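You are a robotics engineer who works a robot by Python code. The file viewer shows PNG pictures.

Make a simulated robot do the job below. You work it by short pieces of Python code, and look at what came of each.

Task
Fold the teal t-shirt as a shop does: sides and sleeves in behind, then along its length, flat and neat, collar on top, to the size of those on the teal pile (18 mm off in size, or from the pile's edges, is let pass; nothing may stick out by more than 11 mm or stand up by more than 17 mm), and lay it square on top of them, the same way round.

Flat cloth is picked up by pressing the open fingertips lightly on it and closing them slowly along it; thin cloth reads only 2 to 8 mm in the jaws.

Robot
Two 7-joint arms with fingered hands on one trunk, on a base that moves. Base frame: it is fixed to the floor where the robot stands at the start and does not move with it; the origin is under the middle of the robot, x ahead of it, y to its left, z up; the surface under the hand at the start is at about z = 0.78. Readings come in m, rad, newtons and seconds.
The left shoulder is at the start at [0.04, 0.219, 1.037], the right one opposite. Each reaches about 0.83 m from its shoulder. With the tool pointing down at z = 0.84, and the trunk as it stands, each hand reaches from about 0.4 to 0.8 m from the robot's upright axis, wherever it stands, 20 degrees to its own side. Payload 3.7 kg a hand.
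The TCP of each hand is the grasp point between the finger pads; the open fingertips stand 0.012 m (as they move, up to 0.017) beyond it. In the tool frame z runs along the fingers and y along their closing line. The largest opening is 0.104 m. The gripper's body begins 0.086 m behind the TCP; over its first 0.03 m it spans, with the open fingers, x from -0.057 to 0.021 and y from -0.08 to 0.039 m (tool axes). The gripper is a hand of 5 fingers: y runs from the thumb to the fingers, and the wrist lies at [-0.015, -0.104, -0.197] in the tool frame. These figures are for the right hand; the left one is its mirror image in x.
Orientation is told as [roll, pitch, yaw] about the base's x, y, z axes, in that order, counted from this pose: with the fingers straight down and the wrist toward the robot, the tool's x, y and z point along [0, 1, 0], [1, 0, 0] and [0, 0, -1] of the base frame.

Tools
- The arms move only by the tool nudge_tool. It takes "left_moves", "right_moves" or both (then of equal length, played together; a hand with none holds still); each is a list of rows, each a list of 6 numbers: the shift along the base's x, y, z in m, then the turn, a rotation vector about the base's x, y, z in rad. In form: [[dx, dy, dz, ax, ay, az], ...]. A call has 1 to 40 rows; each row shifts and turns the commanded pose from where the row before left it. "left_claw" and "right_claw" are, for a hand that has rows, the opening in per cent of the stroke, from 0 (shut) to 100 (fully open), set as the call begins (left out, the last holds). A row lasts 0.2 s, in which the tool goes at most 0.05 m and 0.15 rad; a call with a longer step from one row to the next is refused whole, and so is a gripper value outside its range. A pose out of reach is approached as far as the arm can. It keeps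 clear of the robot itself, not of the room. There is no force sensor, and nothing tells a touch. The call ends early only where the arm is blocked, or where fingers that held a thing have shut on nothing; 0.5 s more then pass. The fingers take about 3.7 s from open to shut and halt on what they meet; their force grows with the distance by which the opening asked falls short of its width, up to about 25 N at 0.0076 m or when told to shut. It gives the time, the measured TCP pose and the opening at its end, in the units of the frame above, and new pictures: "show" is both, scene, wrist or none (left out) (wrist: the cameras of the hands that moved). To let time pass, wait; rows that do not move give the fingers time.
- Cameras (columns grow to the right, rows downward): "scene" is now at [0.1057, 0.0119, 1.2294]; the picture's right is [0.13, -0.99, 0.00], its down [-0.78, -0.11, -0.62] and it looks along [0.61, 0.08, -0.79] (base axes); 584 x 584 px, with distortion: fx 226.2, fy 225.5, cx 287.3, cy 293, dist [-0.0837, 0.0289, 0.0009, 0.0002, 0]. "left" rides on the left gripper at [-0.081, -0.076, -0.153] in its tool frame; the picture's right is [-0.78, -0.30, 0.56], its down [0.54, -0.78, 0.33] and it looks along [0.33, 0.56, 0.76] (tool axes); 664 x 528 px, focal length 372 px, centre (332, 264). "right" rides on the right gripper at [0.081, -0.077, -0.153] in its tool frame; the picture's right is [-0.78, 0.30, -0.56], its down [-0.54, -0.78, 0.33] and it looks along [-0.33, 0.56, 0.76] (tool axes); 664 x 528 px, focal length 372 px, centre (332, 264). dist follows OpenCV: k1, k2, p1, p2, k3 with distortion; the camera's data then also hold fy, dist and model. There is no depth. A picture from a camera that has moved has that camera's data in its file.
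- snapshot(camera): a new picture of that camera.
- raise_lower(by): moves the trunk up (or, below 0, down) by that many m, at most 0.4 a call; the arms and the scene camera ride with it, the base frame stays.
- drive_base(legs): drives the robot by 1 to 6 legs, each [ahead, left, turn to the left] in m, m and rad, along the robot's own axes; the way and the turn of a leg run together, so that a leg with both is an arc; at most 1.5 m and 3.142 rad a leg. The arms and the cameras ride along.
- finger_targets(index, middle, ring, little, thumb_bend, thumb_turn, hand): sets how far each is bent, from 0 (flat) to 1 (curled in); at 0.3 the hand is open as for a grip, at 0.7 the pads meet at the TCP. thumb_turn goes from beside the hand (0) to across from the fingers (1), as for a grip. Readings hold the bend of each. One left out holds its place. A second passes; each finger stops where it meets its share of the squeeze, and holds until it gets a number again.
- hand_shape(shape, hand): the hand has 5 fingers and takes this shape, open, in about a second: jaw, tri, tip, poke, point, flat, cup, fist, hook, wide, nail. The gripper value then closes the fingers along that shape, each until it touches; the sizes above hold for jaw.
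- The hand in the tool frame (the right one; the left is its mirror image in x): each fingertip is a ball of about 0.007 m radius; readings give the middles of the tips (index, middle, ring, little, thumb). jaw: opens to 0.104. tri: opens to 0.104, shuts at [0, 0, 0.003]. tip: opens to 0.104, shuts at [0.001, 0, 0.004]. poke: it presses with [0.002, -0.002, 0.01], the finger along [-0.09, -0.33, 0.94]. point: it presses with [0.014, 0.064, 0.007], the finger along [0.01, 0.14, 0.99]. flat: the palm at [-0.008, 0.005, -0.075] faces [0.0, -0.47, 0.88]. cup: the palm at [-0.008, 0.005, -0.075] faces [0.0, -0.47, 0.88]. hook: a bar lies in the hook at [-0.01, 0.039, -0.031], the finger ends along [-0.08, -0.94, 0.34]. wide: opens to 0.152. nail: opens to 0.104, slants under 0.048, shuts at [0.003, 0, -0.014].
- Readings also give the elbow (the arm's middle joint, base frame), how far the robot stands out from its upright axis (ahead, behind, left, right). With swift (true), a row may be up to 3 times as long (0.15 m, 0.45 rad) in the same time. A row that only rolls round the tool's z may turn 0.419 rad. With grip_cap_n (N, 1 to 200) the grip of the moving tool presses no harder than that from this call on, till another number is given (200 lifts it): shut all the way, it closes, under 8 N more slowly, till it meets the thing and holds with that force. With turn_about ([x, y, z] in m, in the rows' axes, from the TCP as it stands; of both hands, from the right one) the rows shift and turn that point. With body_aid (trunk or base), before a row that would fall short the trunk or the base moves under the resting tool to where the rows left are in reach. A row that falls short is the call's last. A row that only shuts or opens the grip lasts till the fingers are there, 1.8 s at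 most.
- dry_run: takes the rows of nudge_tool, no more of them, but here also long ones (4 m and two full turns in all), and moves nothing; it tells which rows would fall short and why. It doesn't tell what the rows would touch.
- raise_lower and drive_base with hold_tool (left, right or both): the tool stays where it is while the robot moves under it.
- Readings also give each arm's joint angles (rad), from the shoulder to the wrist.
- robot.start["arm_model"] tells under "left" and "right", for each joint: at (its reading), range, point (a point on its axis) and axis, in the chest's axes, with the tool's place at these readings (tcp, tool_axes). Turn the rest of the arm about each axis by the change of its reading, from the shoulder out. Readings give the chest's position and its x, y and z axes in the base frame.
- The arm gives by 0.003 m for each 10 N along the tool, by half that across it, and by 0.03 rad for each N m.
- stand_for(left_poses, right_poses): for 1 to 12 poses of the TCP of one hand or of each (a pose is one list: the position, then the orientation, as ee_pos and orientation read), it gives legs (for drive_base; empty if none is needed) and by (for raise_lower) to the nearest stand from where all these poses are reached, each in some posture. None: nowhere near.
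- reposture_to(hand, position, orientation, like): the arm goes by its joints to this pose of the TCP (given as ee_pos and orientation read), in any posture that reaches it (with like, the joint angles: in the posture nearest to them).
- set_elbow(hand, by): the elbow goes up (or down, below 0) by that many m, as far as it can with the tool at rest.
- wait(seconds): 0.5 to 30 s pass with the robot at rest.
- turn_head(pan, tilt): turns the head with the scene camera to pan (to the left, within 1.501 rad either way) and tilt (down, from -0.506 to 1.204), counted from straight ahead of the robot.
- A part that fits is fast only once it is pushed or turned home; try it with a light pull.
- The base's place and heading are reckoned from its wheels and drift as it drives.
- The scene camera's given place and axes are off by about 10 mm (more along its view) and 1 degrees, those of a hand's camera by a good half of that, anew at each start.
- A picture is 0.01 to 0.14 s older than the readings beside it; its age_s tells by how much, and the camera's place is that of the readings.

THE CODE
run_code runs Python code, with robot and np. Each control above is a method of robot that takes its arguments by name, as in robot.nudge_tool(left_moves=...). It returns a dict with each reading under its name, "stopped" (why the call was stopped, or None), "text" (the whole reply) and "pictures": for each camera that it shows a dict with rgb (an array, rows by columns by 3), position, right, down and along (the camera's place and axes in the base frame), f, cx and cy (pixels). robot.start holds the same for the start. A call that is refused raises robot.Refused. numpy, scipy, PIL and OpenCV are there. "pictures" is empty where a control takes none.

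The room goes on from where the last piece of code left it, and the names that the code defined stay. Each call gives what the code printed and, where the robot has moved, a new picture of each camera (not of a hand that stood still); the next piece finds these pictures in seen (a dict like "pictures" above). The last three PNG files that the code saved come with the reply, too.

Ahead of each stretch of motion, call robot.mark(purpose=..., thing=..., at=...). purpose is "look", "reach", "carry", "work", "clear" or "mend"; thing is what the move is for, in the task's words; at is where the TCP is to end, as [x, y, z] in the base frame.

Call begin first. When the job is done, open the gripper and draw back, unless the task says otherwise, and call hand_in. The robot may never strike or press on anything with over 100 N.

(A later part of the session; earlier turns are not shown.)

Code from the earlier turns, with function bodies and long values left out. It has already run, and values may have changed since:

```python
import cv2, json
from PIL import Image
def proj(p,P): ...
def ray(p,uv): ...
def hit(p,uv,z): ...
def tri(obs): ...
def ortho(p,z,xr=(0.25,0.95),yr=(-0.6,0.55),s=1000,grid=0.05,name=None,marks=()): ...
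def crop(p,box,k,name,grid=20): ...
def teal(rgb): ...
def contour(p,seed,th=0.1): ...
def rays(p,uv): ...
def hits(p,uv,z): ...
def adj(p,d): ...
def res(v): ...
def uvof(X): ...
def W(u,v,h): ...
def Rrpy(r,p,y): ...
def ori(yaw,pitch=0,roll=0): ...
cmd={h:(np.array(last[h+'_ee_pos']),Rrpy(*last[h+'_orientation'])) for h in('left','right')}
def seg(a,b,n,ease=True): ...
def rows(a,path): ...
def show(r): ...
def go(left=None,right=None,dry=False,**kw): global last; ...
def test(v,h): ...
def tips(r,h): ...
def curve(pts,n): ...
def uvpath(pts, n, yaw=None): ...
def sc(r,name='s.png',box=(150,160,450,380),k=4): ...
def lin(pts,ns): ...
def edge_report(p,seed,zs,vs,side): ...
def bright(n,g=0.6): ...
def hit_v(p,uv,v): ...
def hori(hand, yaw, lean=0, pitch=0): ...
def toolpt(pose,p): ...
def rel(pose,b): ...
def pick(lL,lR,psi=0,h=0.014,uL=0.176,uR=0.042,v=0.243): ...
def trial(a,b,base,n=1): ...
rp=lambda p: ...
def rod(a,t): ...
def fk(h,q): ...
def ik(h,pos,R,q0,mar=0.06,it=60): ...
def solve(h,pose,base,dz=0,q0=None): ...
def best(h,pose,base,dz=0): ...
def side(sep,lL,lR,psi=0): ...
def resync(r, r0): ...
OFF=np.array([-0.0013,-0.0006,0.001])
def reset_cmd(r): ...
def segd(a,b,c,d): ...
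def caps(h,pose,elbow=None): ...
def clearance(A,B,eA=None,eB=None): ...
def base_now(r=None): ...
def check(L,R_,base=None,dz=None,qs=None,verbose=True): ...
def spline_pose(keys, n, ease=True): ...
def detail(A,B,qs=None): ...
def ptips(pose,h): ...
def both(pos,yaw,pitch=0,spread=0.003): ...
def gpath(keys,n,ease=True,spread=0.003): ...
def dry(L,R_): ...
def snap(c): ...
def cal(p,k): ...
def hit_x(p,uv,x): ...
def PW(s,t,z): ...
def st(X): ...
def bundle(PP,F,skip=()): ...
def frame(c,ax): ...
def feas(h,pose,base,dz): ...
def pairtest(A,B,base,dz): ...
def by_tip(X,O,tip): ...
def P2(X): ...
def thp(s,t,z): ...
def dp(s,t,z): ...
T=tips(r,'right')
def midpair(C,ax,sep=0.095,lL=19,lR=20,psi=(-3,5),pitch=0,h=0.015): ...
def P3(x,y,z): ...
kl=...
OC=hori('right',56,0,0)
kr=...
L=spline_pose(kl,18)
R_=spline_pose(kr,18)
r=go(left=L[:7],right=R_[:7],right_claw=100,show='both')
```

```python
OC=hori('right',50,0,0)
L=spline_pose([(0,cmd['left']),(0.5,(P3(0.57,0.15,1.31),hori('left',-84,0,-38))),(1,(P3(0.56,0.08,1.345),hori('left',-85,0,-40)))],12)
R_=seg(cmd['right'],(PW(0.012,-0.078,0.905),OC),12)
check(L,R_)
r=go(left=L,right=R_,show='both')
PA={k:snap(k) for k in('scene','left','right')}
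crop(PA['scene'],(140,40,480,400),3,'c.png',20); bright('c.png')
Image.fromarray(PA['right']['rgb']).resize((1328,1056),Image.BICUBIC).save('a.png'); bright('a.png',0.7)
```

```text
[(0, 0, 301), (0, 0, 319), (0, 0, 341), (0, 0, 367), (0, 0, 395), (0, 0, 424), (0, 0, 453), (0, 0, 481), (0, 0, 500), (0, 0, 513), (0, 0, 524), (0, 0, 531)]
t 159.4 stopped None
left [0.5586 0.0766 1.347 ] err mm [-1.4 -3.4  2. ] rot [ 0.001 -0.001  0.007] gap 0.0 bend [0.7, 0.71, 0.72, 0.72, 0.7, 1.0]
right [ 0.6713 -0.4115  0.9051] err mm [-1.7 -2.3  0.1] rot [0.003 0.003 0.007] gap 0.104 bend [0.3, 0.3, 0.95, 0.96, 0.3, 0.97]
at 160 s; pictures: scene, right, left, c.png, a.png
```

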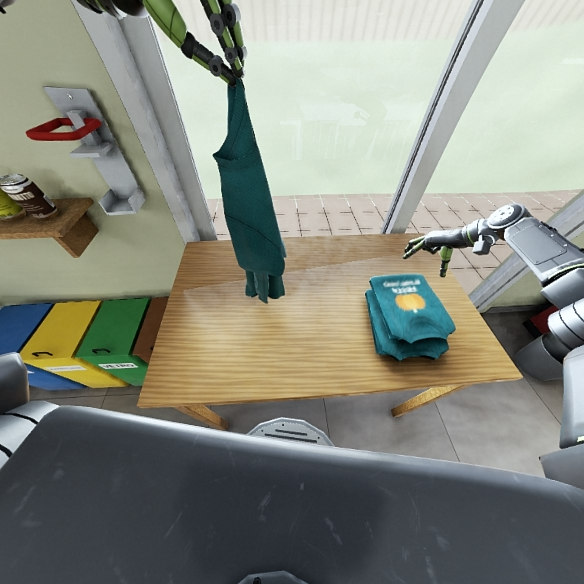

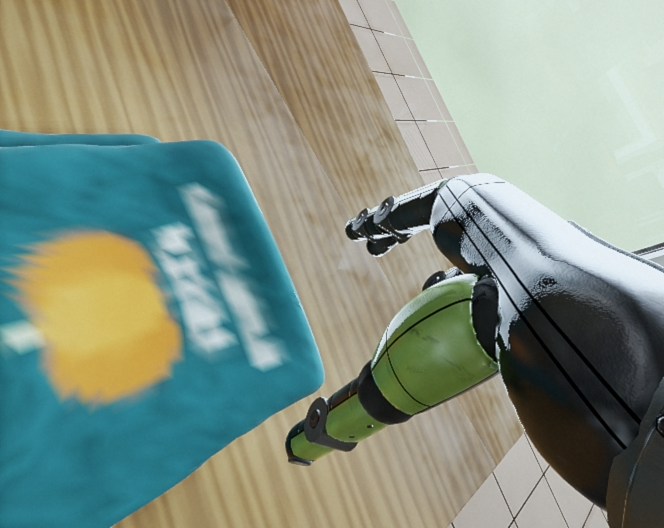

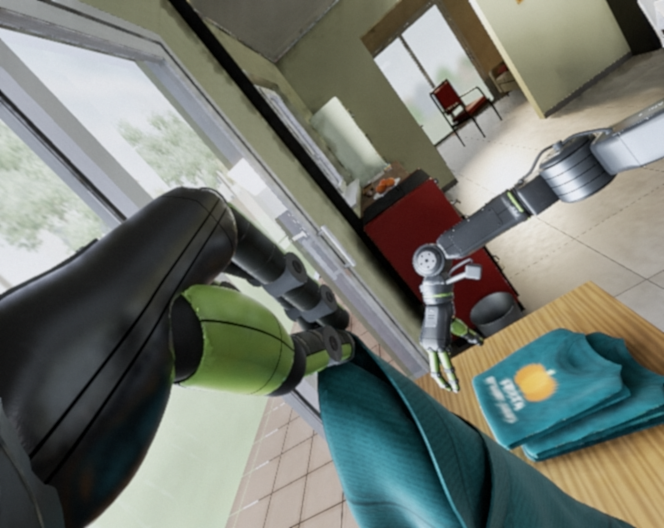

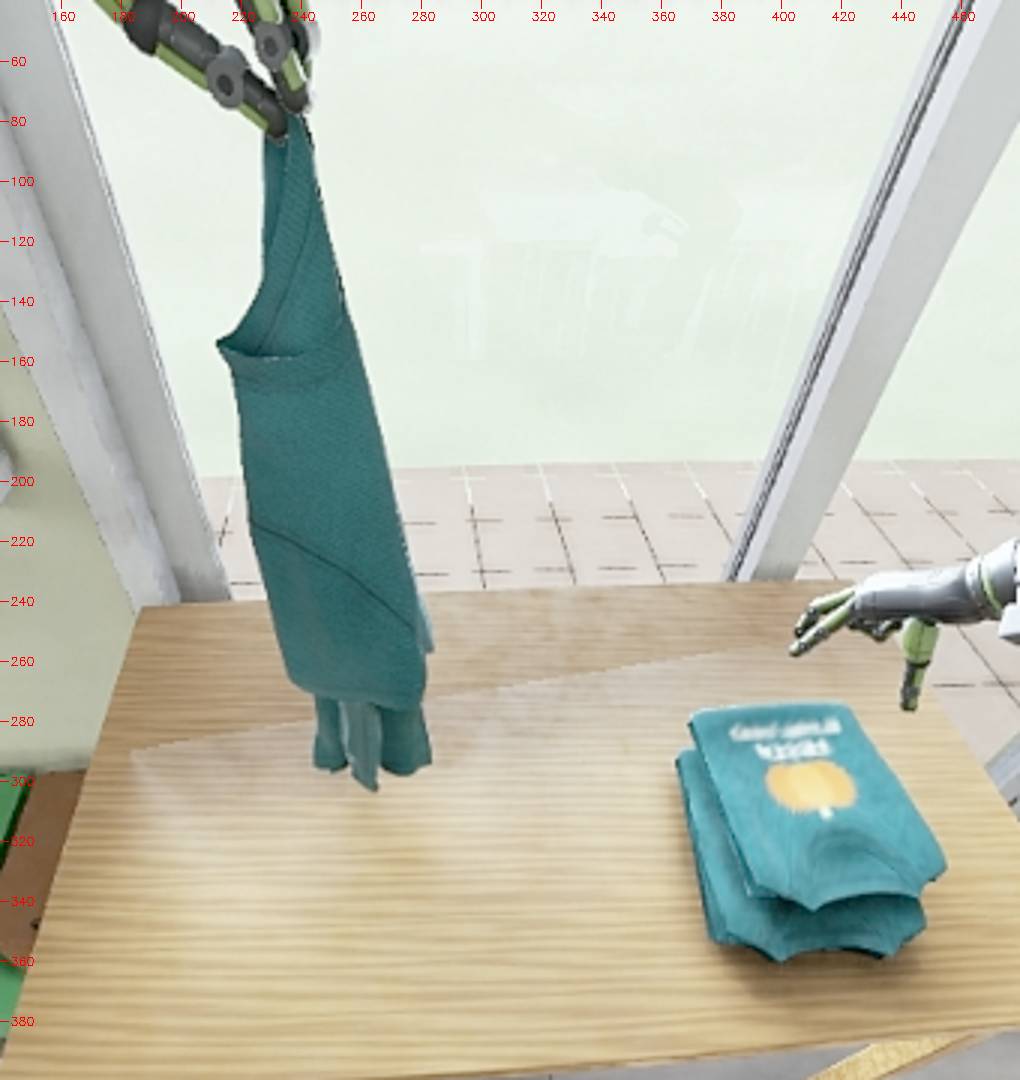

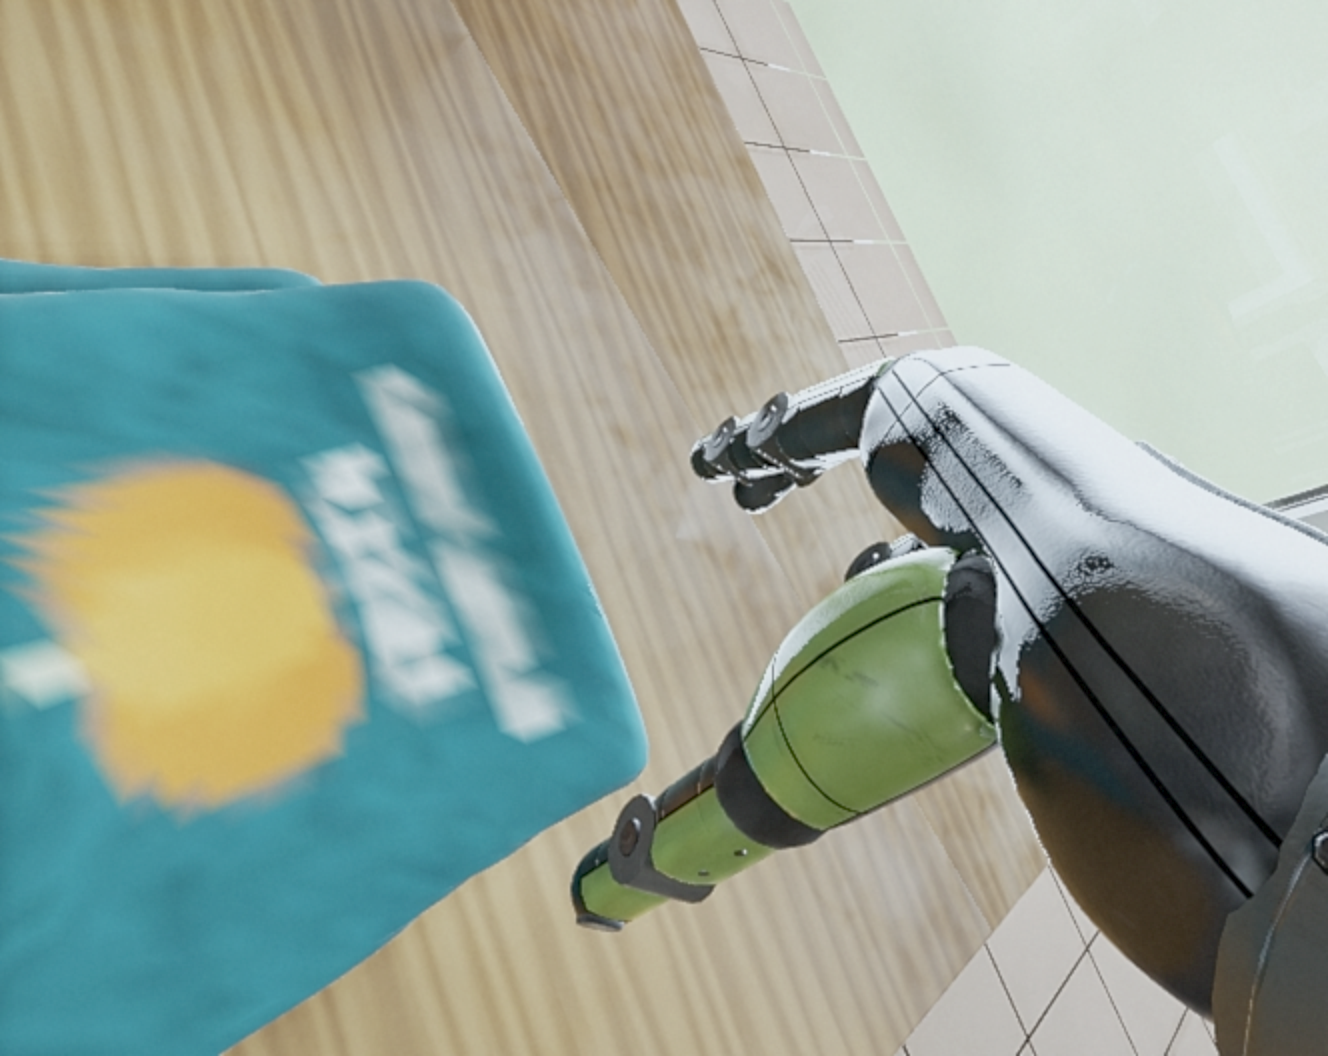

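```python
CA={k:cal(PA[k],k) for k in PA}
crop(PA['left'],(460,310,664,480),6,'a.png',10); bright('a.png')
crop(PA['scene'],(355,265,465,370),10,'b.png',10); bright('b.png')
c=contour(CA['right'],(250,250))
q=st(hits(CA['right'],c,0.834))
import matplotlib; matplotlib.use('Agg'); import matplotlib.pyplot as plt
T=tips(r,'right'); Tq=st(T)
plt.figure(figsize=(9,9)); plt.plot(-q[:,1],q[:,0],'.',ms=2); plt.plot(-Tq[[0,1,4],1],Tq[[0,1,4],0],'ro'); plt.axis('equal'); plt.grid(); plt.xlabel('-t'); plt.ylabel('s'); plt.savefig('c.png',dpi=100)
print(Tq.round(4))
```

```text
Traceback (most recent call last):
  File "code96", line 6, in <module>
    import matplotlib; matplotlib.use('Agg'); import matplotlib.pyplot as plt
    ^^^^^^^^^^^^^^^^^
ModuleNotFoundError: No module named 'matplotlib'
at 160 s; pictures: a.png, b.png
```

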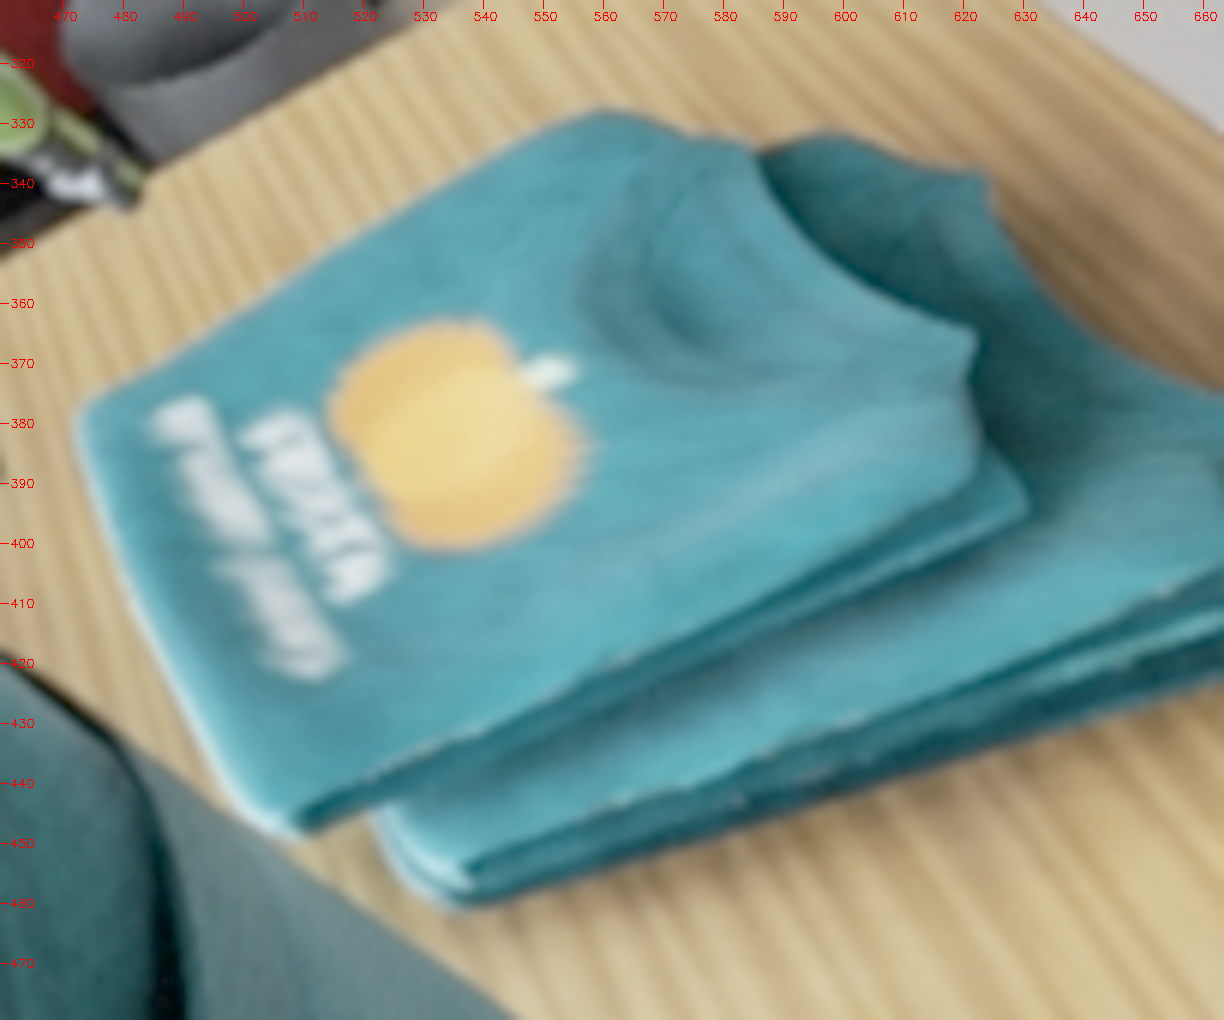

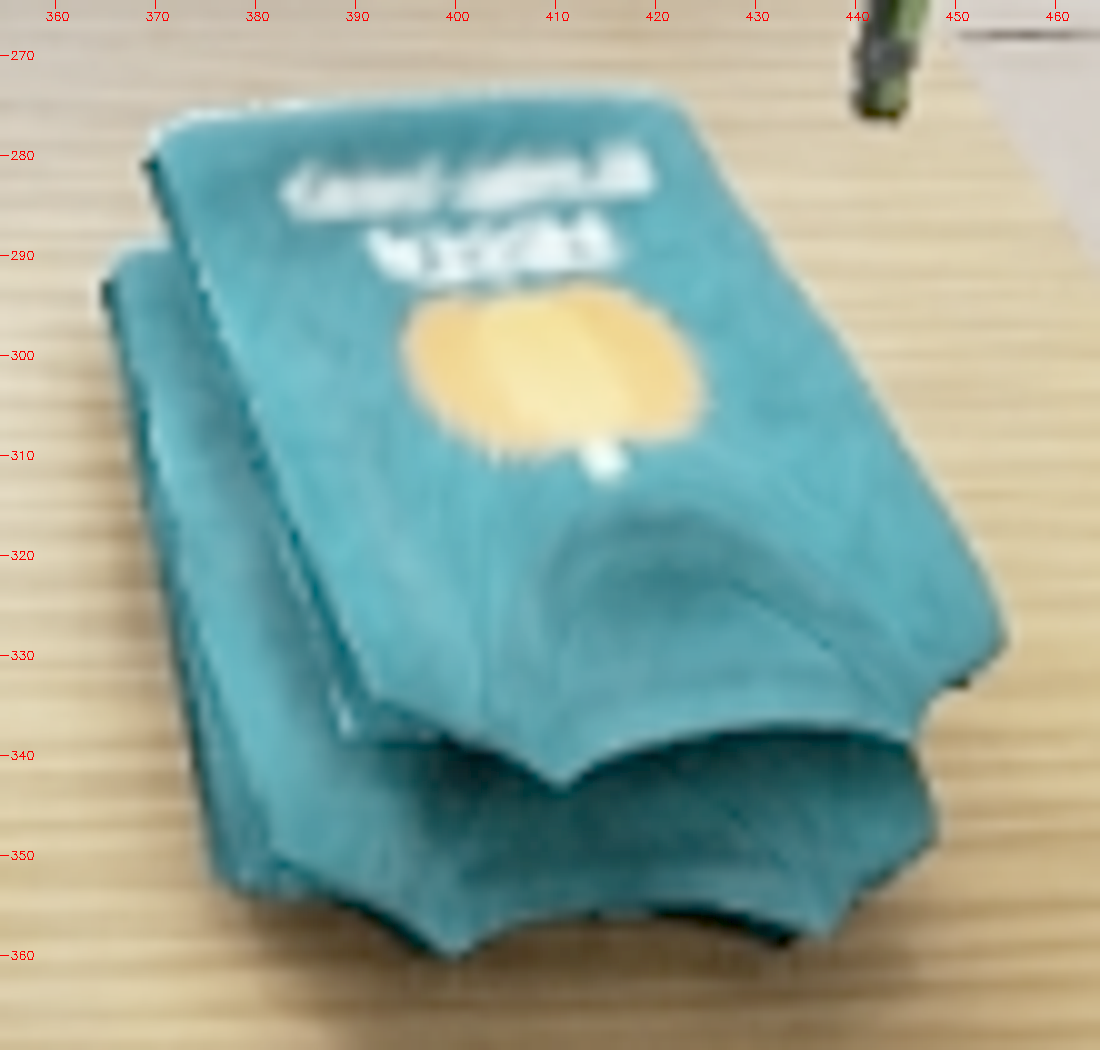

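```python
def stplot(sets,name,sr=(-0.28,0.1),tr=(-0.2,0.15),k=2800):
    im=np.full((int((sr[1]-sr[0])*k),int((tr[1]-tr[0])*k),3),255,np.uint8)
    P=lambda s,t:(int((tr[1]-t)*k),int((sr[1]-s)*k))
    for s in np.arange(np.ceil(sr[0]/0.02)*0.02,sr[1],0.02): cv2.line(im,P(s,tr[0]),P(s,tr[1]),(220,220,220),1); cv2.putText(im,'%.2f'%s,(2,P(s,0)[1]),0,0.4,(0,0,0),1)
    for t in np.arange(np.ceil(tr[0]/0.02)*0.02,tr[1],0.02): cv2.line(im,P(sr[0],t),P(sr[1],t),(220,220,220),1); cv2.putText(im,'%.2f'%t,(P(0,t)[0]-15,12),0,0.4,(0,0,0),1)
    for q,col,rad in sets:
        for s,t in q: cv2.circle(im,P(s,t),rad,col,-1 if rad<4 else 2)
    Image.fromarray(im).save(name)
F={'p3NL':{'left':(622,365),'scene':(410.5,343.5)},'p3NR':{'left':(585,334),'scene':(446,339)},'p2NR':{'left':(624,339),'scene':(437,358.5)},
   'stem':{'left':(551,371.5),'scene':(414.5,310.5),'right':(18,338)},'thumb':{'left':(479,341),'scene':(442.5,274),'right':(298,448)},
   'p3sh':{'left':(631,395),'scene':(389,338.5)}}
CA,s_=bundle(CA,F)
for n in F:
    X,e=tri([(CA[k],uv) for k,uv in F[n].items()]); print(n,st(X).round(4),round(X[2],4),np.round(np.array(e)*1000,1))
print('p2NL',st(hit(CA['scene'],(399.5,360.5),0.811)).round(4))
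T=tips(r,'right'); Tq=st(T); print(Tq.round(4),T[:,2].round(4))
S=[(st(hits(CA[k],contour(CA[k],sd),0.834)),col,1) for k,sd,col in(('right',(250,250),(255,0,0)),('scene',(390,300),(0,0,255)),('left',(560,400),(0,160,0)))]
stplot(S+[(Tq[[0,1,4]],(0,0,0),20)],'c.png')
```

```text
p3NL [-0.2143  0.0162] 0.8409 [0.3 0.3]
p3NR [-0.2031 -0.0899] 0.8381 [0.8 0.8]
p2NR [-0.2498 -0.055 ] 0.8206 [0.4 0.4]
stem [-0.1125 -0.0308] 0.8441 [1.9 0.7 1.5]
thumb [-0.0293 -0.1165] 0.9117 [1.6 0.  1.6]
p3sh [-0.1951  0.0673] 0.8332 [0.3 0.3]
p2NL [-0.2488  0.0449]
[[ 0.0456 -0.0318]
 [ 0.0582 -0.0446]
 [ 0.0227 -0.1031]
 [ 0.0302 -0.1115]
 [-0.0313 -0.1219]] [0.9022 0.9008 0.9593 0.9669 0.9029]
at 160 s; pictures: c.png
```

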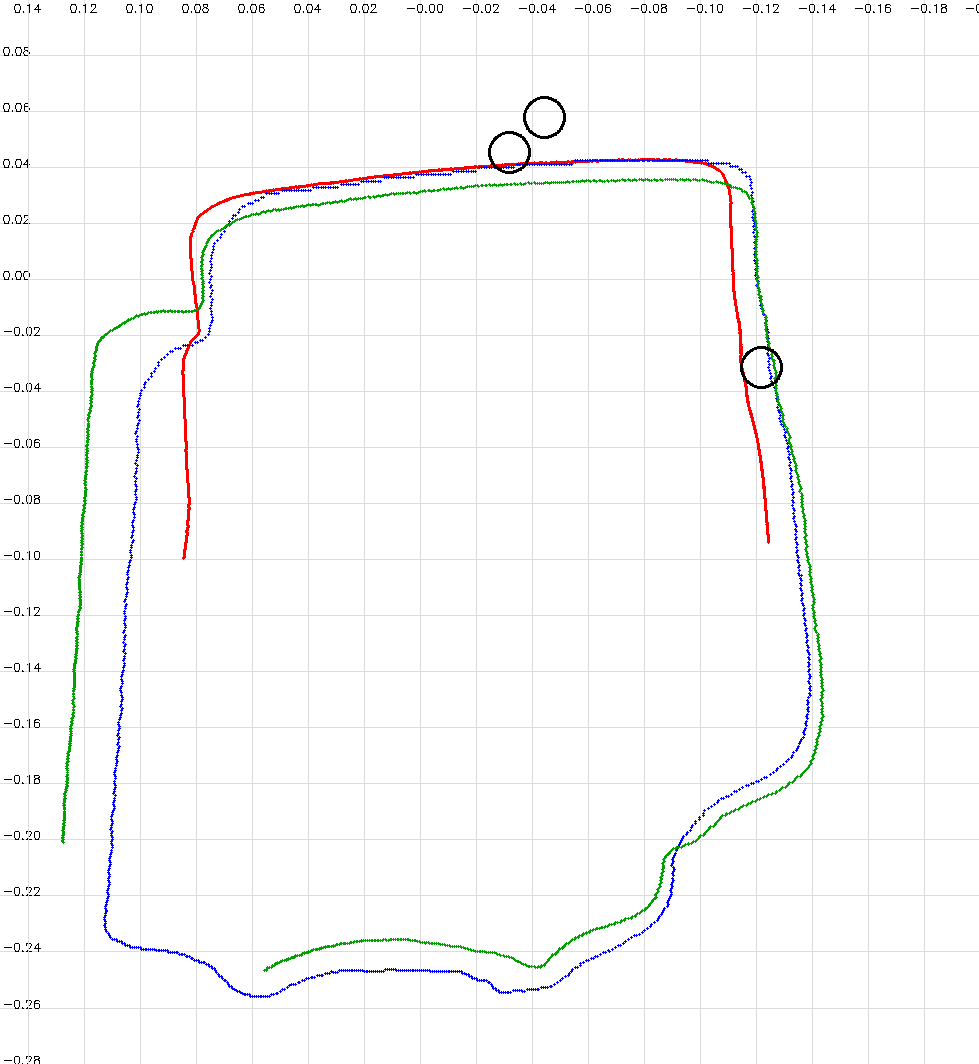

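```python
zc=0.836
def cg(s,t,yw,z=zc): return (PW(s,t,z),hori('right',yw,0,0))
R1=spline_pose([(0,cmd['right']),(0.55,cg(0.009,-0.109,42,0.872)),(1,cg(0.009,-0.110,42))],7)
print(check([cmd['left']]*7,R1,verbose=False)[0]); print(robot.dry_run(right_moves=rows(cmd['right'],R1))['text'][:200])
robot.mark(purpose='mend',thing="teal pile: push its top shirt back square",at=[float(x) for x in PW(-0.045,-0.084,zc)])
r=go(right=R1,show='both')
PB={k:snap(k) for k in('scene','left','right')}
Image.fromarray(PB['right']['rgb']).resize((1328,1056),Image.BICUBIC).save('a.png'); bright('a.png',0.7)
crop(PB['left'],(430,300,664,480),5,'b.png',10); bright('b.png')
crop(PB['scene'],(355,255,465,370),9,'c.png',10); bright('c.png')
```

```text
[(0, 0, 537), (0, 0, 546), (0, 0, 555), (0, 0, 559), (0, 0, 558), (0, 0, 556), (0, 0, 554)]
every row is in reach
right fingertips at the last pose, as now bent (base frame): [[0.71, -0.396, 0.834], [0.722, -0.41, 0.833], [0.683, -0.466, 0.892], [0.69, -0.475, 0.899], [0.628, -0.482, 0.835]]
t 163.8 stopped None
left [0.559  0.0769 1.3469] err mm [-1.  -3.1  1.9] rot [ 0.001  0.    -0.002] gap 0.0 bend [0.7, 0.71, 0.72, 0.72, 0.7, 1.0]
right [ 0.6719 -0.4427  0.8363] err mm [-1.  -1.4  0.3] rot [-0.001  0.004 -0.   ] gap 0.104 bend [0.3, 0.3, 0.95, 0.96, 0.3, 0.97]
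at 164 s; pictures: scene, right, a.png, b.png, c.png
```

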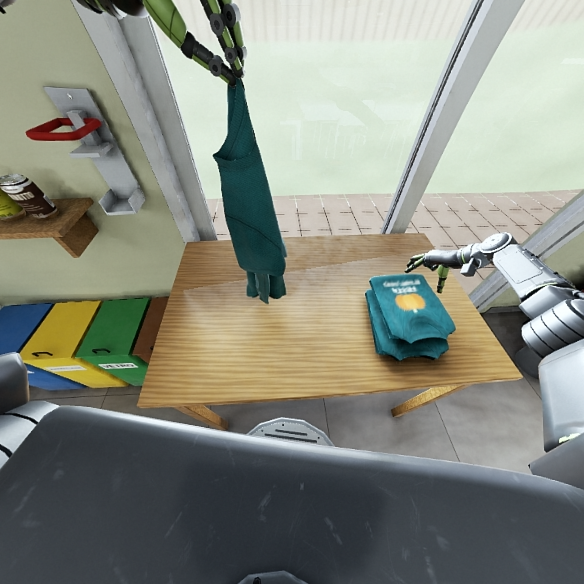

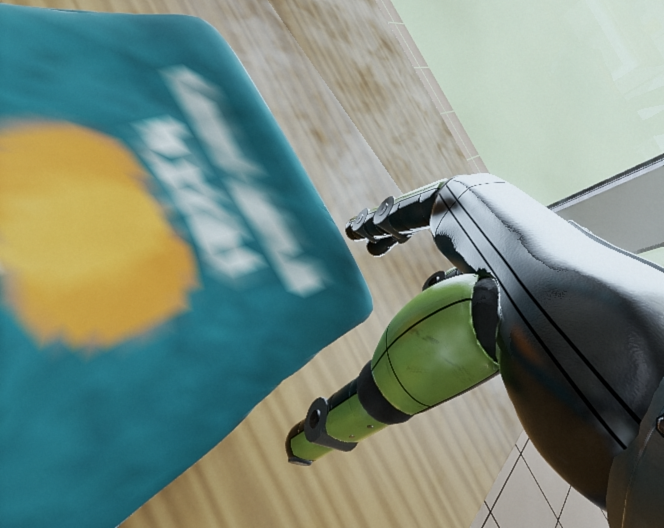

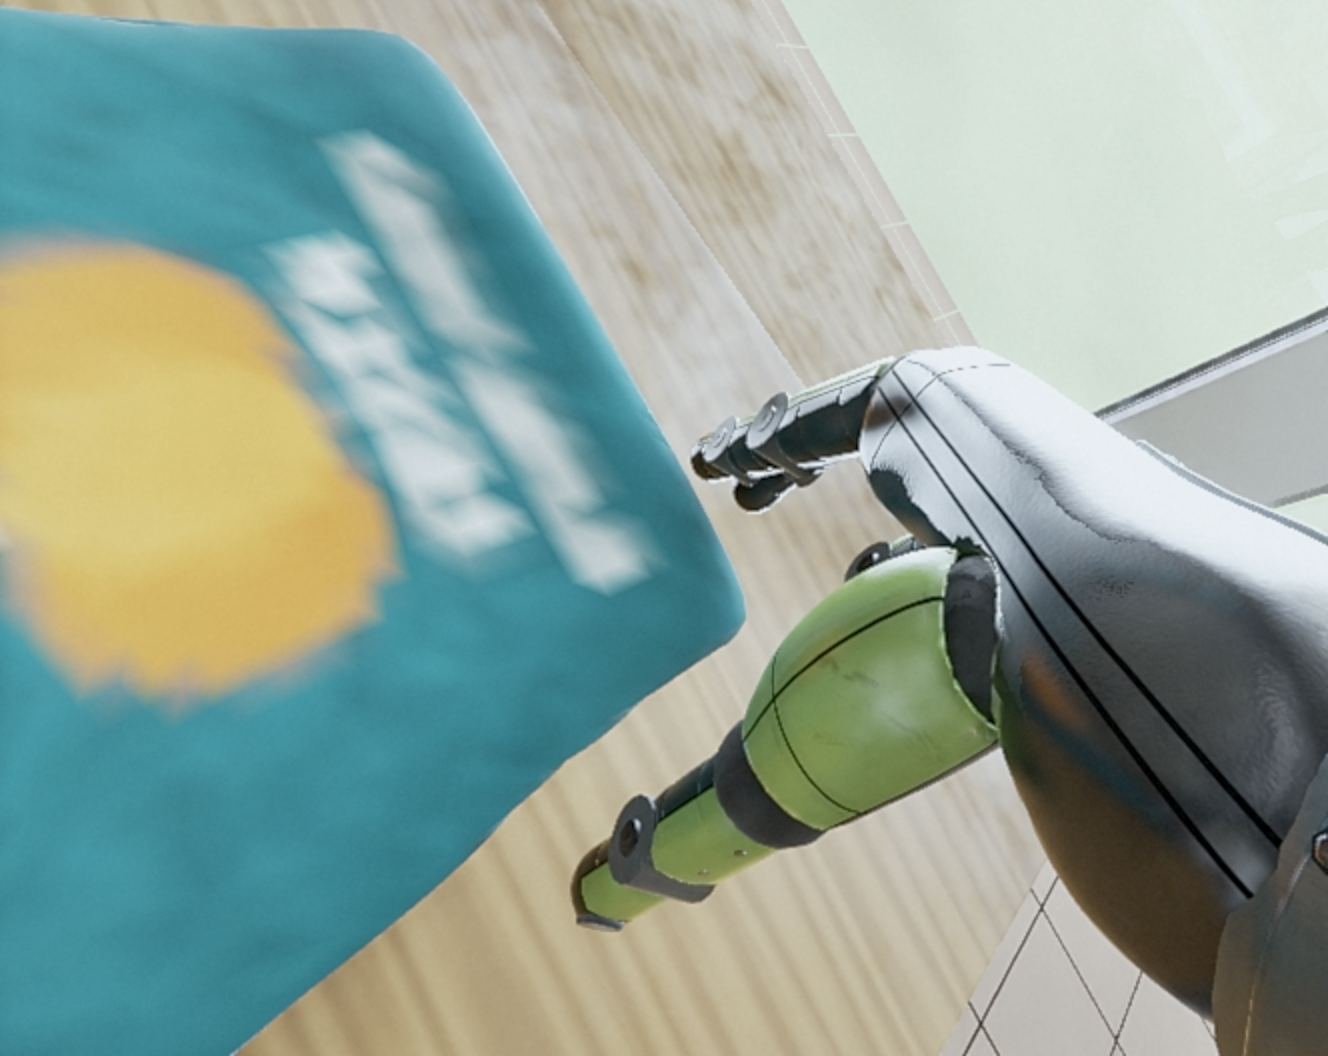

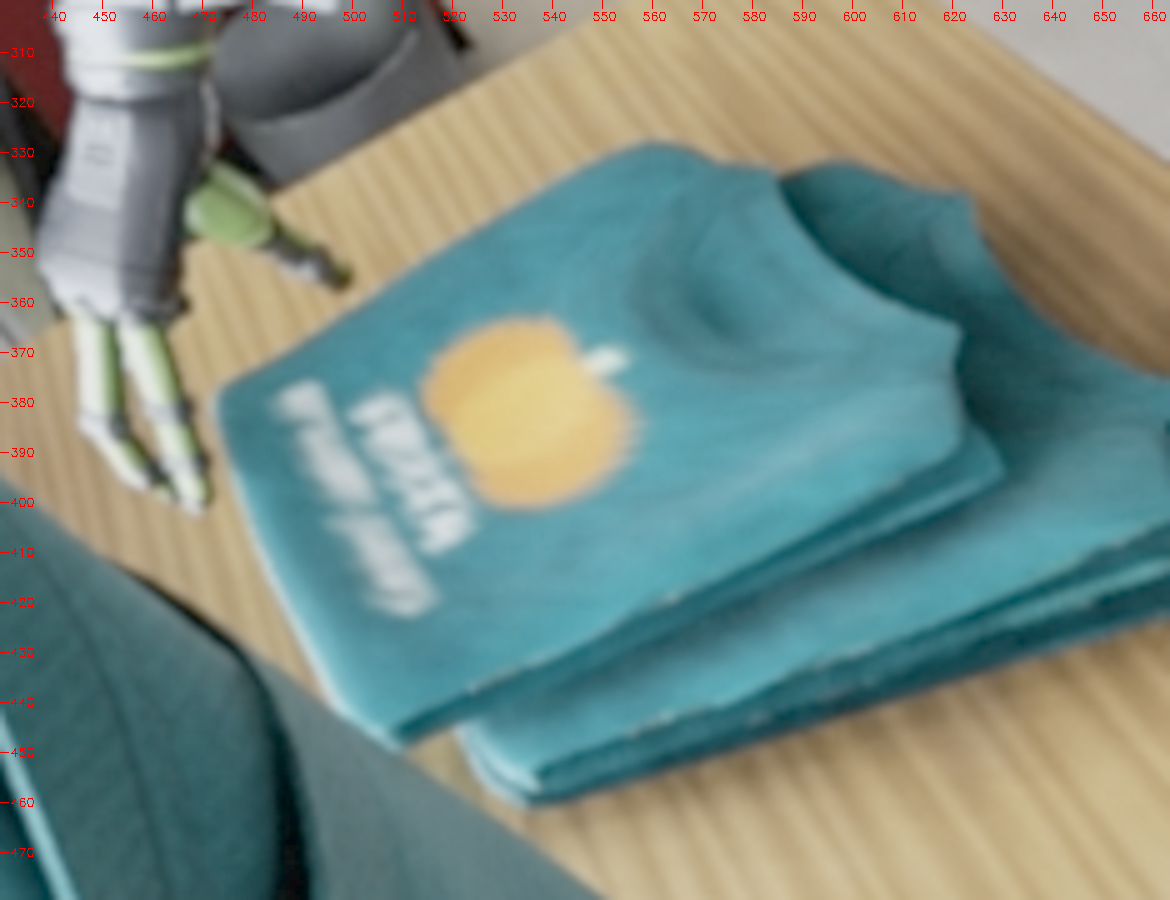

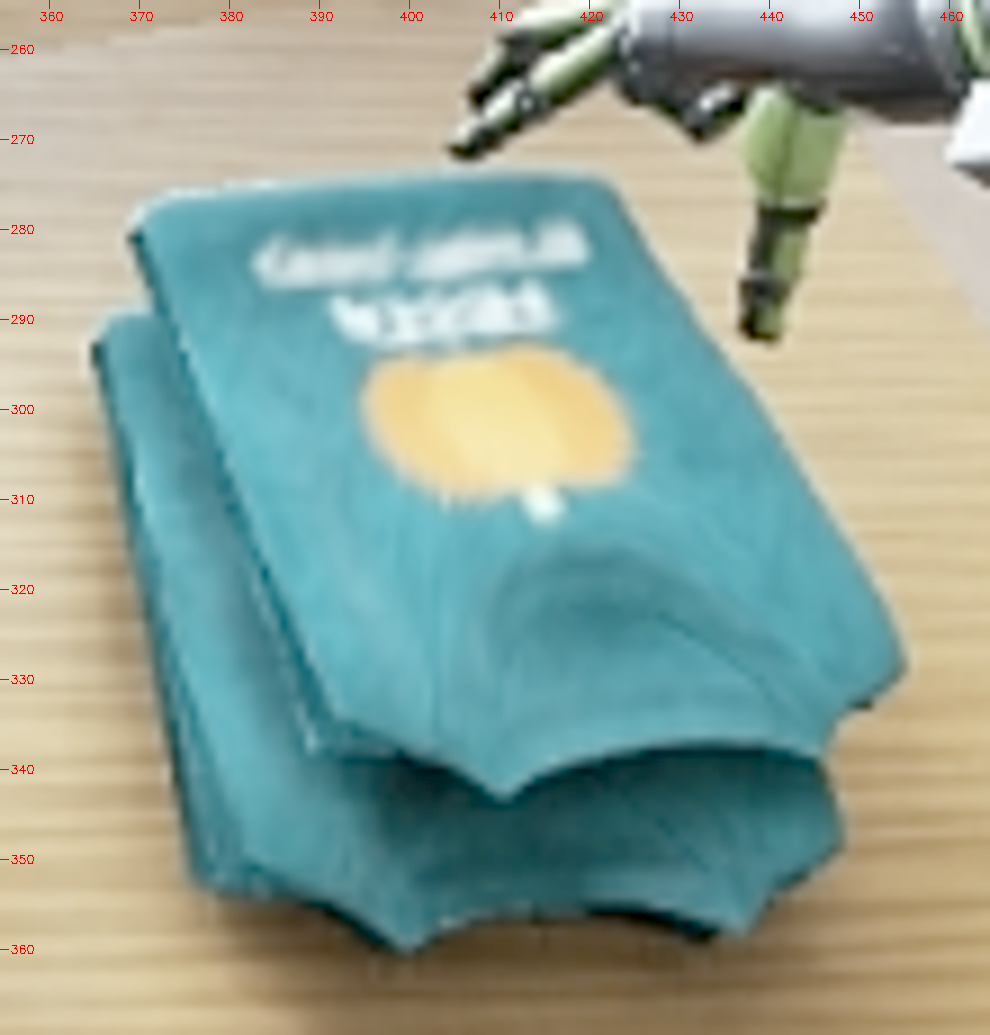

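```python
for nm,o in(('index',{'left':(468.5,398.5),'scene':(406.3,270.3)}),('thumb',{'left':(497,354.5),'scene':(439,290.5)})):
    X,e=tri([(CA[k],uv) for k,uv in o.items()]); print(nm,st(X).round(4),round(X[2],4),np.round(np.array(e)*1000,1))
T=tips(r,'right'); print(st(T).round(4),T[:,2].round(4))
```

```text
index [ 0.0537 -0.0642] 0.8388 [1. 1.]
thumb [-0.0383 -0.1388] 0.8449 [0.1 0.1]
[[ 0.0501 -0.0687]
 [ 0.0606 -0.0832]
 [ 0.017  -0.1356]
 [ 0.0232 -0.145 ]
 [-0.0392 -0.1465]] [0.8332 0.8318 0.8906 0.8982 0.8343]
at 164 s; pictures: none, as the robot has not moved
```

```python
R2=spline_pose([(0,cmd['right']),(0.33,cg(-0.003,-0.100,42)),(1,cg(-0.029,-0.0905,38.5))],10)
r=go(right=R2,show='both')
def pilepics():
    global PB
    PB={k:snap(k) for k in('scene','left','right')}
    Image.fromarray(PB['right']['rgb']).resize((1328,1056),Image.BICUBIC).save('a.png'); bright('a.png',0.7)
    crop(PB['left'],(460,310,664,480),6,'b.png',10); bright('b.png')
    crop(PB['scene'],(355,265,465,370),10,'c.png',10); bright('c.png')
pilepics()
```

```text
t 166.1 stopped None
left [0.5589 0.0767 1.3469] err mm [-1.1 -3.3  1.9] rot [ 0.001  0.    -0.002] gap 0.0 bend [0.7, 0.71, 0.72, 0.72, 0.7, 1.0]
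right [ 0.6319 -0.4266  0.837 ] err mm [-1.4 -1.2  1. ] rot [-0.     0.004  0.002] gap 0.1012 bend [0.31, 0.3, 0.95, 0.96, 0.3, 0.97]
at 166 s; pictures: scene, right, a.png, b.png, c.png
```

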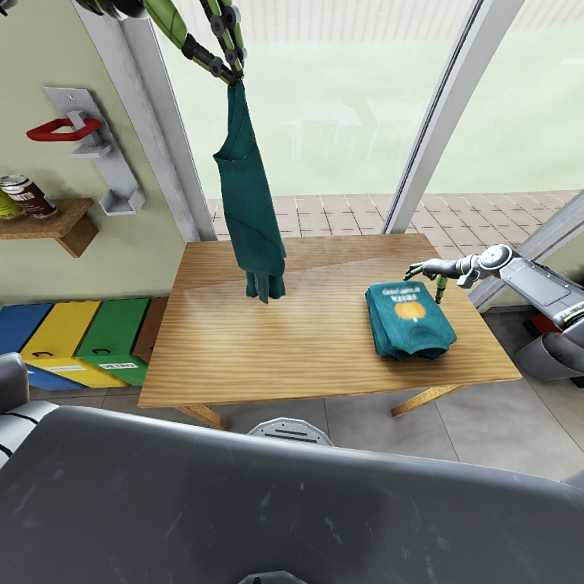

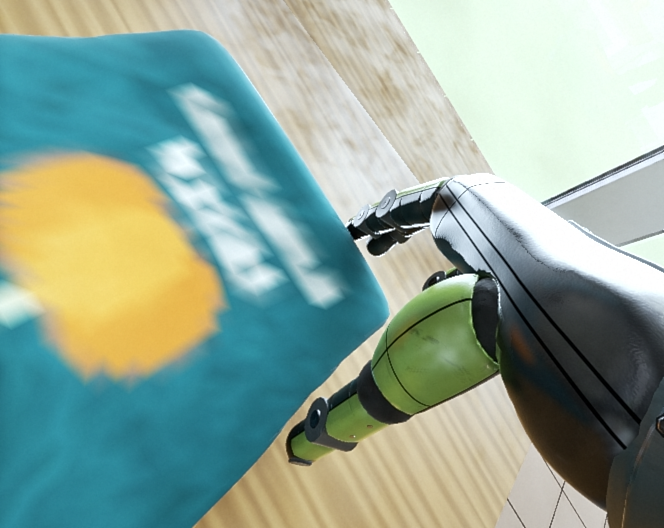

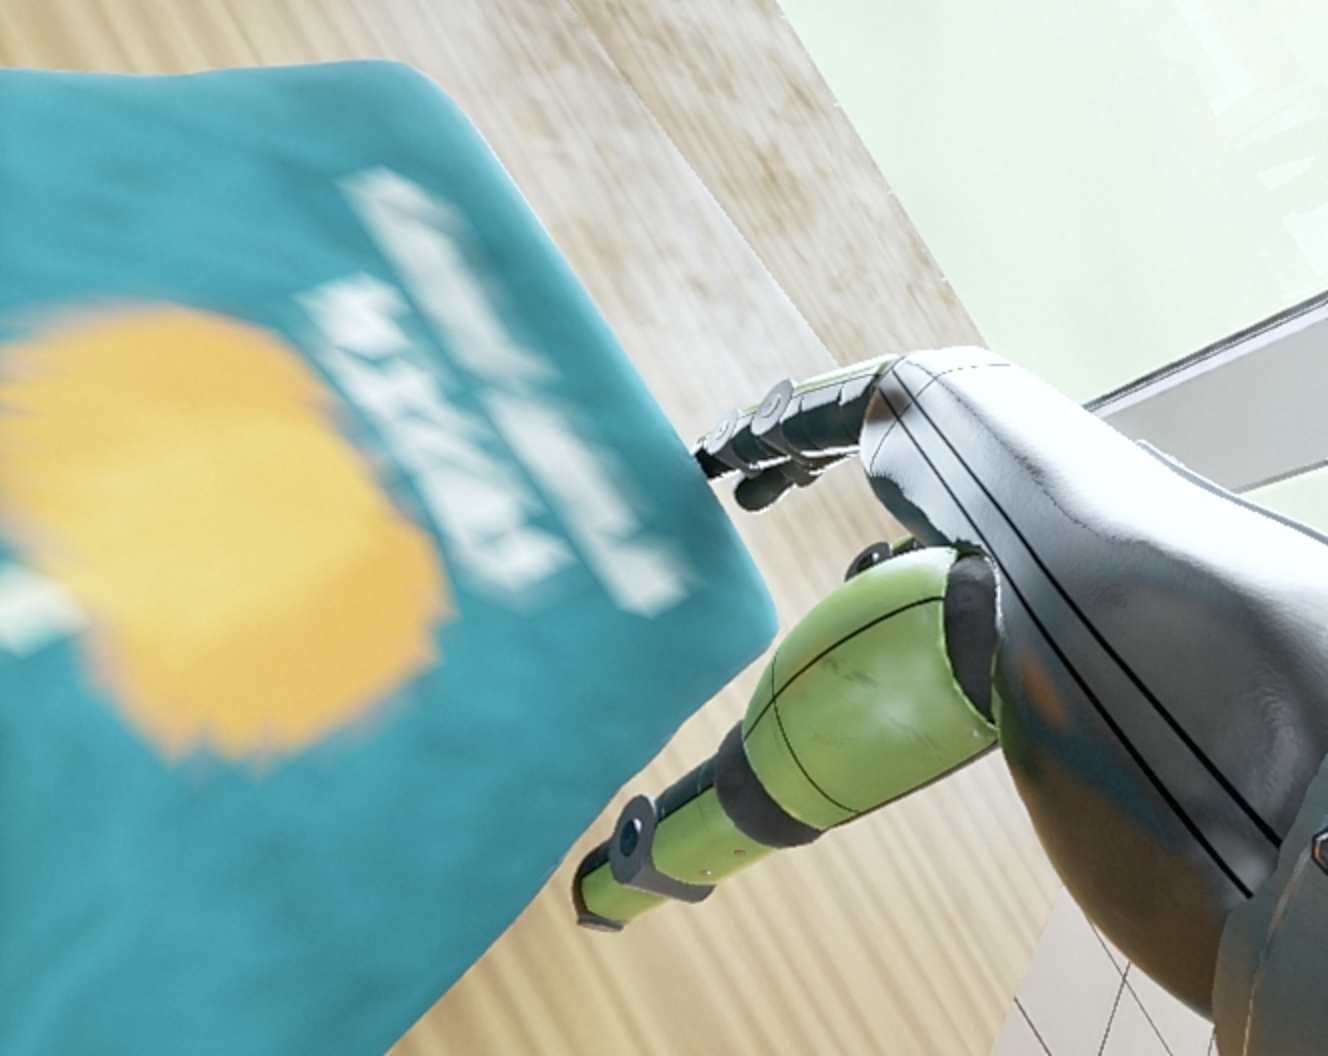

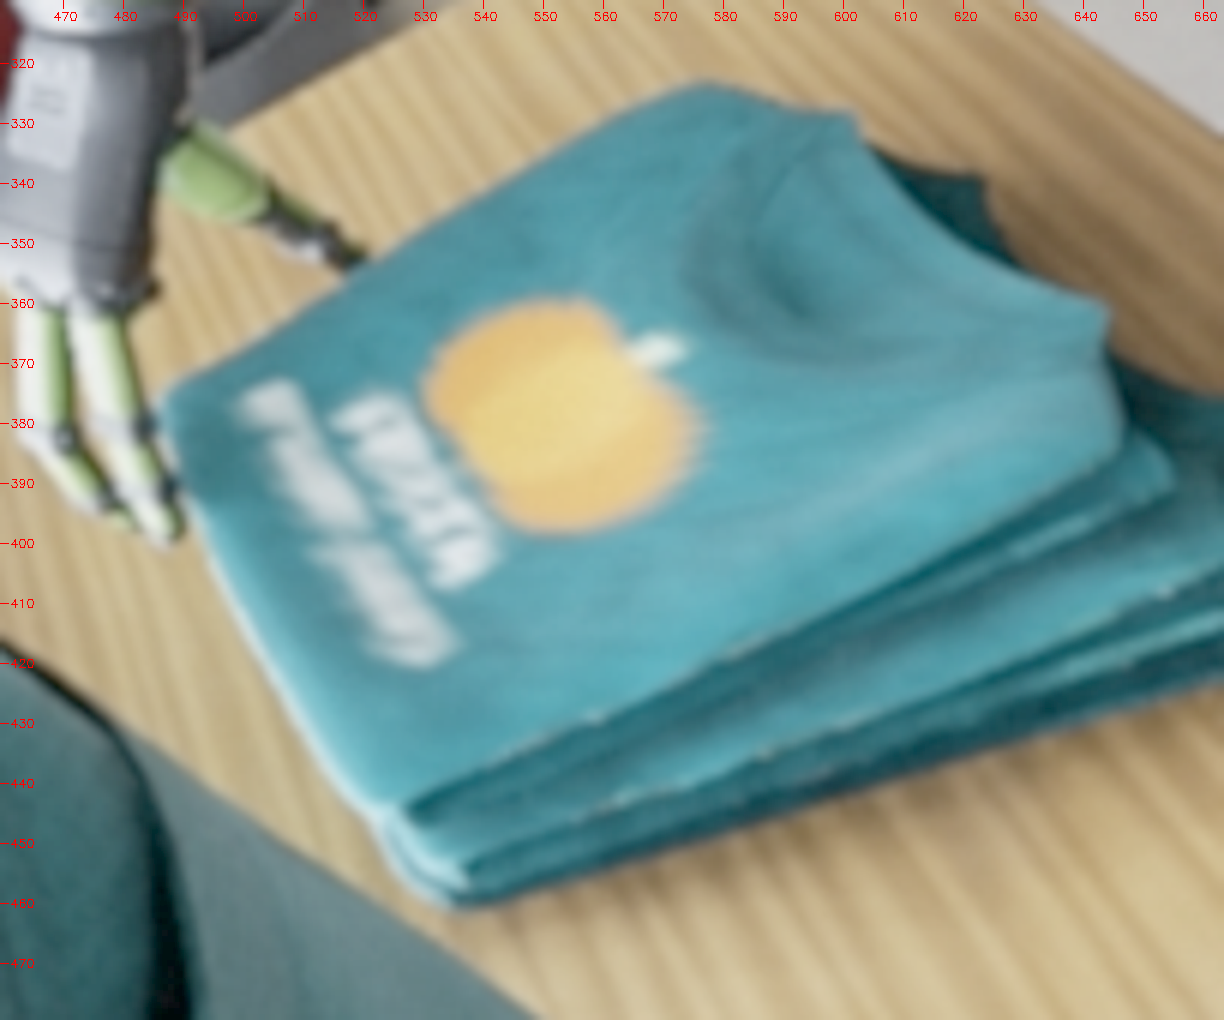

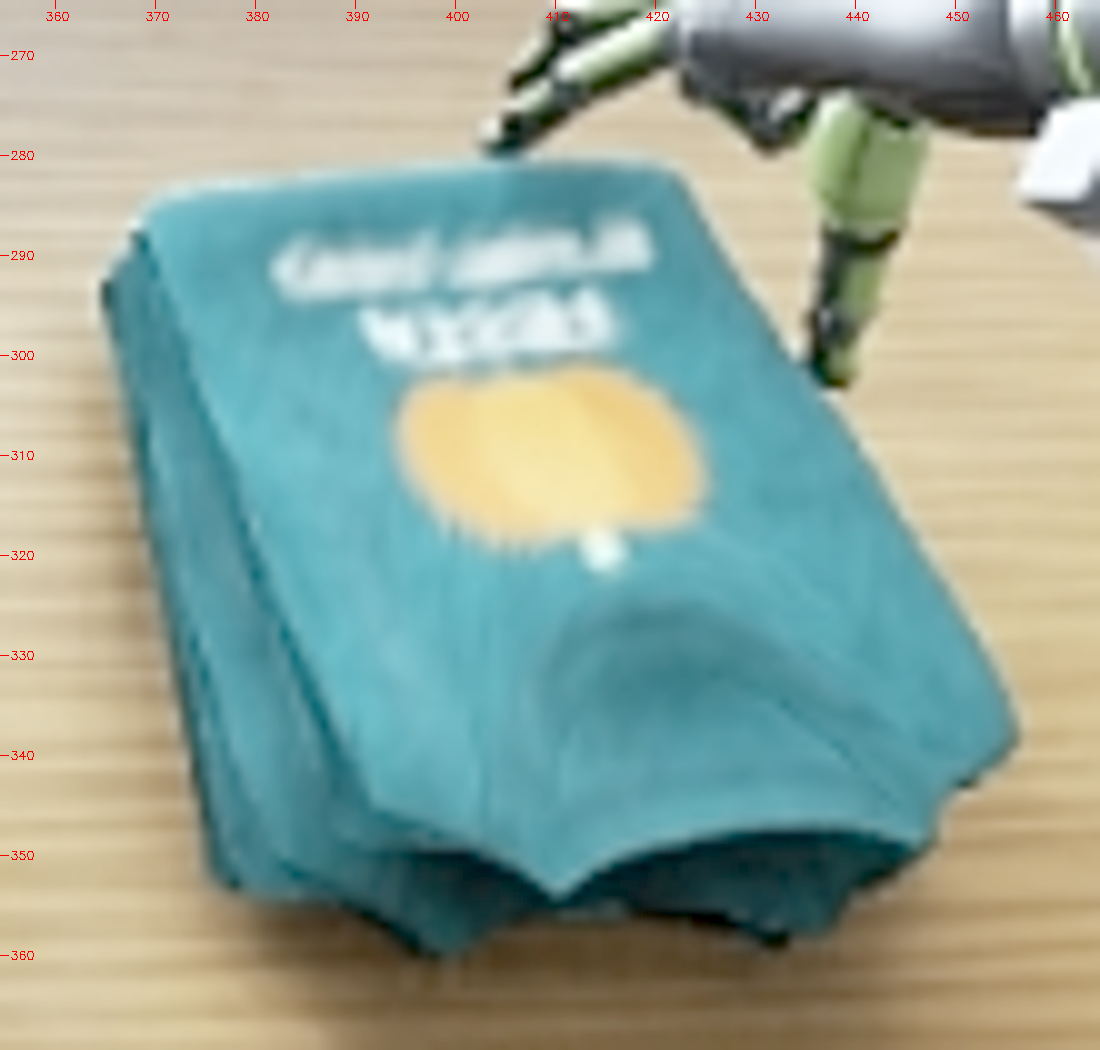

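```python
def pilepose(nl,nr):
    A=tri([(CA['left'],nl[0]),(CA['scene'],nl[1])])[0]; B=tri([(CA['left'],nr[0]),(CA['scene'],nr[1])])[0]
    a,b=st(A),st(B); print('NL',a.round(4),round(A[2],4),'NR',b.round(4),round(B[2],4),'mid',((a+b)/2).round(4),'rot',round(np.degrees(np.arctan2(b[0]-a[0],a[1]-b[1])),2))
    for k,i in(('left',0),('scene',1)):
        a=st(hit(CA[k],nl[i],0.8409)); b=st(hit(CA[k],nr[i],0.8381)); print('  ',k,a.round(4),b.round(4),((a+b)/2).round(4),round(np.degrees(np.arctan2(b[0]-a[0],a[1]-b[1])),2))
pilepose(((622,365),(410.5,343.5)),((585,334),(446,339)))
pilepose(((644.5,360.5),(410.3,354.5)),((602,329),(447.3,349.5)))
T=tips(r,'right'); print(st(T).round(4),T[:,2].round(4))
```

```text
NL [-0.2143  0.0162] 0.8409 NR [-0.2031 -0.0899] 0.8381 mid [-0.2087 -0.0369] rot 6.04
   left [-0.2142  0.0158] [-0.2033 -0.0888] [-0.2088 -0.0365] 5.94
   scene [-0.2145  0.0165] [-0.2025 -0.0909] [-0.2085 -0.0372] 6.37
NL [-0.2443  0.0264] 0.8408 NR [-0.2322 -0.0824] 0.8369 mid [-0.2382 -0.028 ] rot 6.39
   left [-0.244   0.0252] [-0.2318 -0.0817] [-0.2379 -0.0282] 6.49
   scene [-0.245   0.0275] [-0.233  -0.0808] [-0.239  -0.0267] 6.34
[[ 0.0128 -0.0518]
 [ 0.0238 -0.0667]
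 [-0.0228 -0.1165]
 [-0.0172 -0.1262]
 [-0.0796 -0.124 ]] [0.8343 0.8325 0.8913 0.8989 0.835 ]
at 166 s; pictures: none, as the robot has not moved
```

```python
THr=np.array(r['right_fingertips'][4])
def tb(s,t,yw,z=0.835): return by_tip(PW(s,t,z),hori('right',yw,0,0),THr)
t0=st(toolpt(cmd['right'],THr)); print(t0)
R3=spline_pose([(0,cmd['right']),(0.12,tb(-0.072,-0.131,37)),(0.4,tb(-0.076,-0.137,10)),(0.72,tb(-0.165,-0.147,0)),(0.82,tb(-0.182,-0.136,0)),(1,tb(-0.196,-0.119,-2))],18)
IX=np.array(r['right_fingertips'][0])
print(np.array([np.r_[st(toolpt(p,THr)),st(toolpt(p,IX))] for p in R3]).round(3))
print(robot.dry_run(right_moves=rows(cmd['right'],R3))['text'][:100])
```

```text
[-0.07814547 -0.12278254]
[[-0.076 -0.125  0.017 -0.053]
 [-0.074 -0.128  0.02  -0.057]
 [-0.072 -0.131  0.022 -0.061]
 [-0.072 -0.134  0.026 -0.069]
 [-0.073 -0.135  0.031 -0.081]
 [-0.075 -0.135  0.036 -0.096]
 [-0.076 -0.136  0.039 -0.111]
 [-0.078 -0.139  0.038 -0.122]
 [-0.093 -0.142  0.024 -0.132]
 [-0.116 -0.145  0.001 -0.141]
 [-0.141 -0.147 -0.024 -0.146]
 [-0.161 -0.147 -0.044 -0.148]
 [-0.174 -0.143 -0.057 -0.144]
 [-0.183 -0.135 -0.065 -0.137]
 [-0.188 -0.13  -0.071 -0.132]
 [-0.192 -0.126 -0.075 -0.128]
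 [-0.195 -0.122 -0.078 -0.126]
 [-0.196 -0.119 -0.079 -0.124]]
every row is in reach
right fingertips at the last pose, as now bent (base frame): [[0.586, -0.465,
at 166 s; pictures: scene
```

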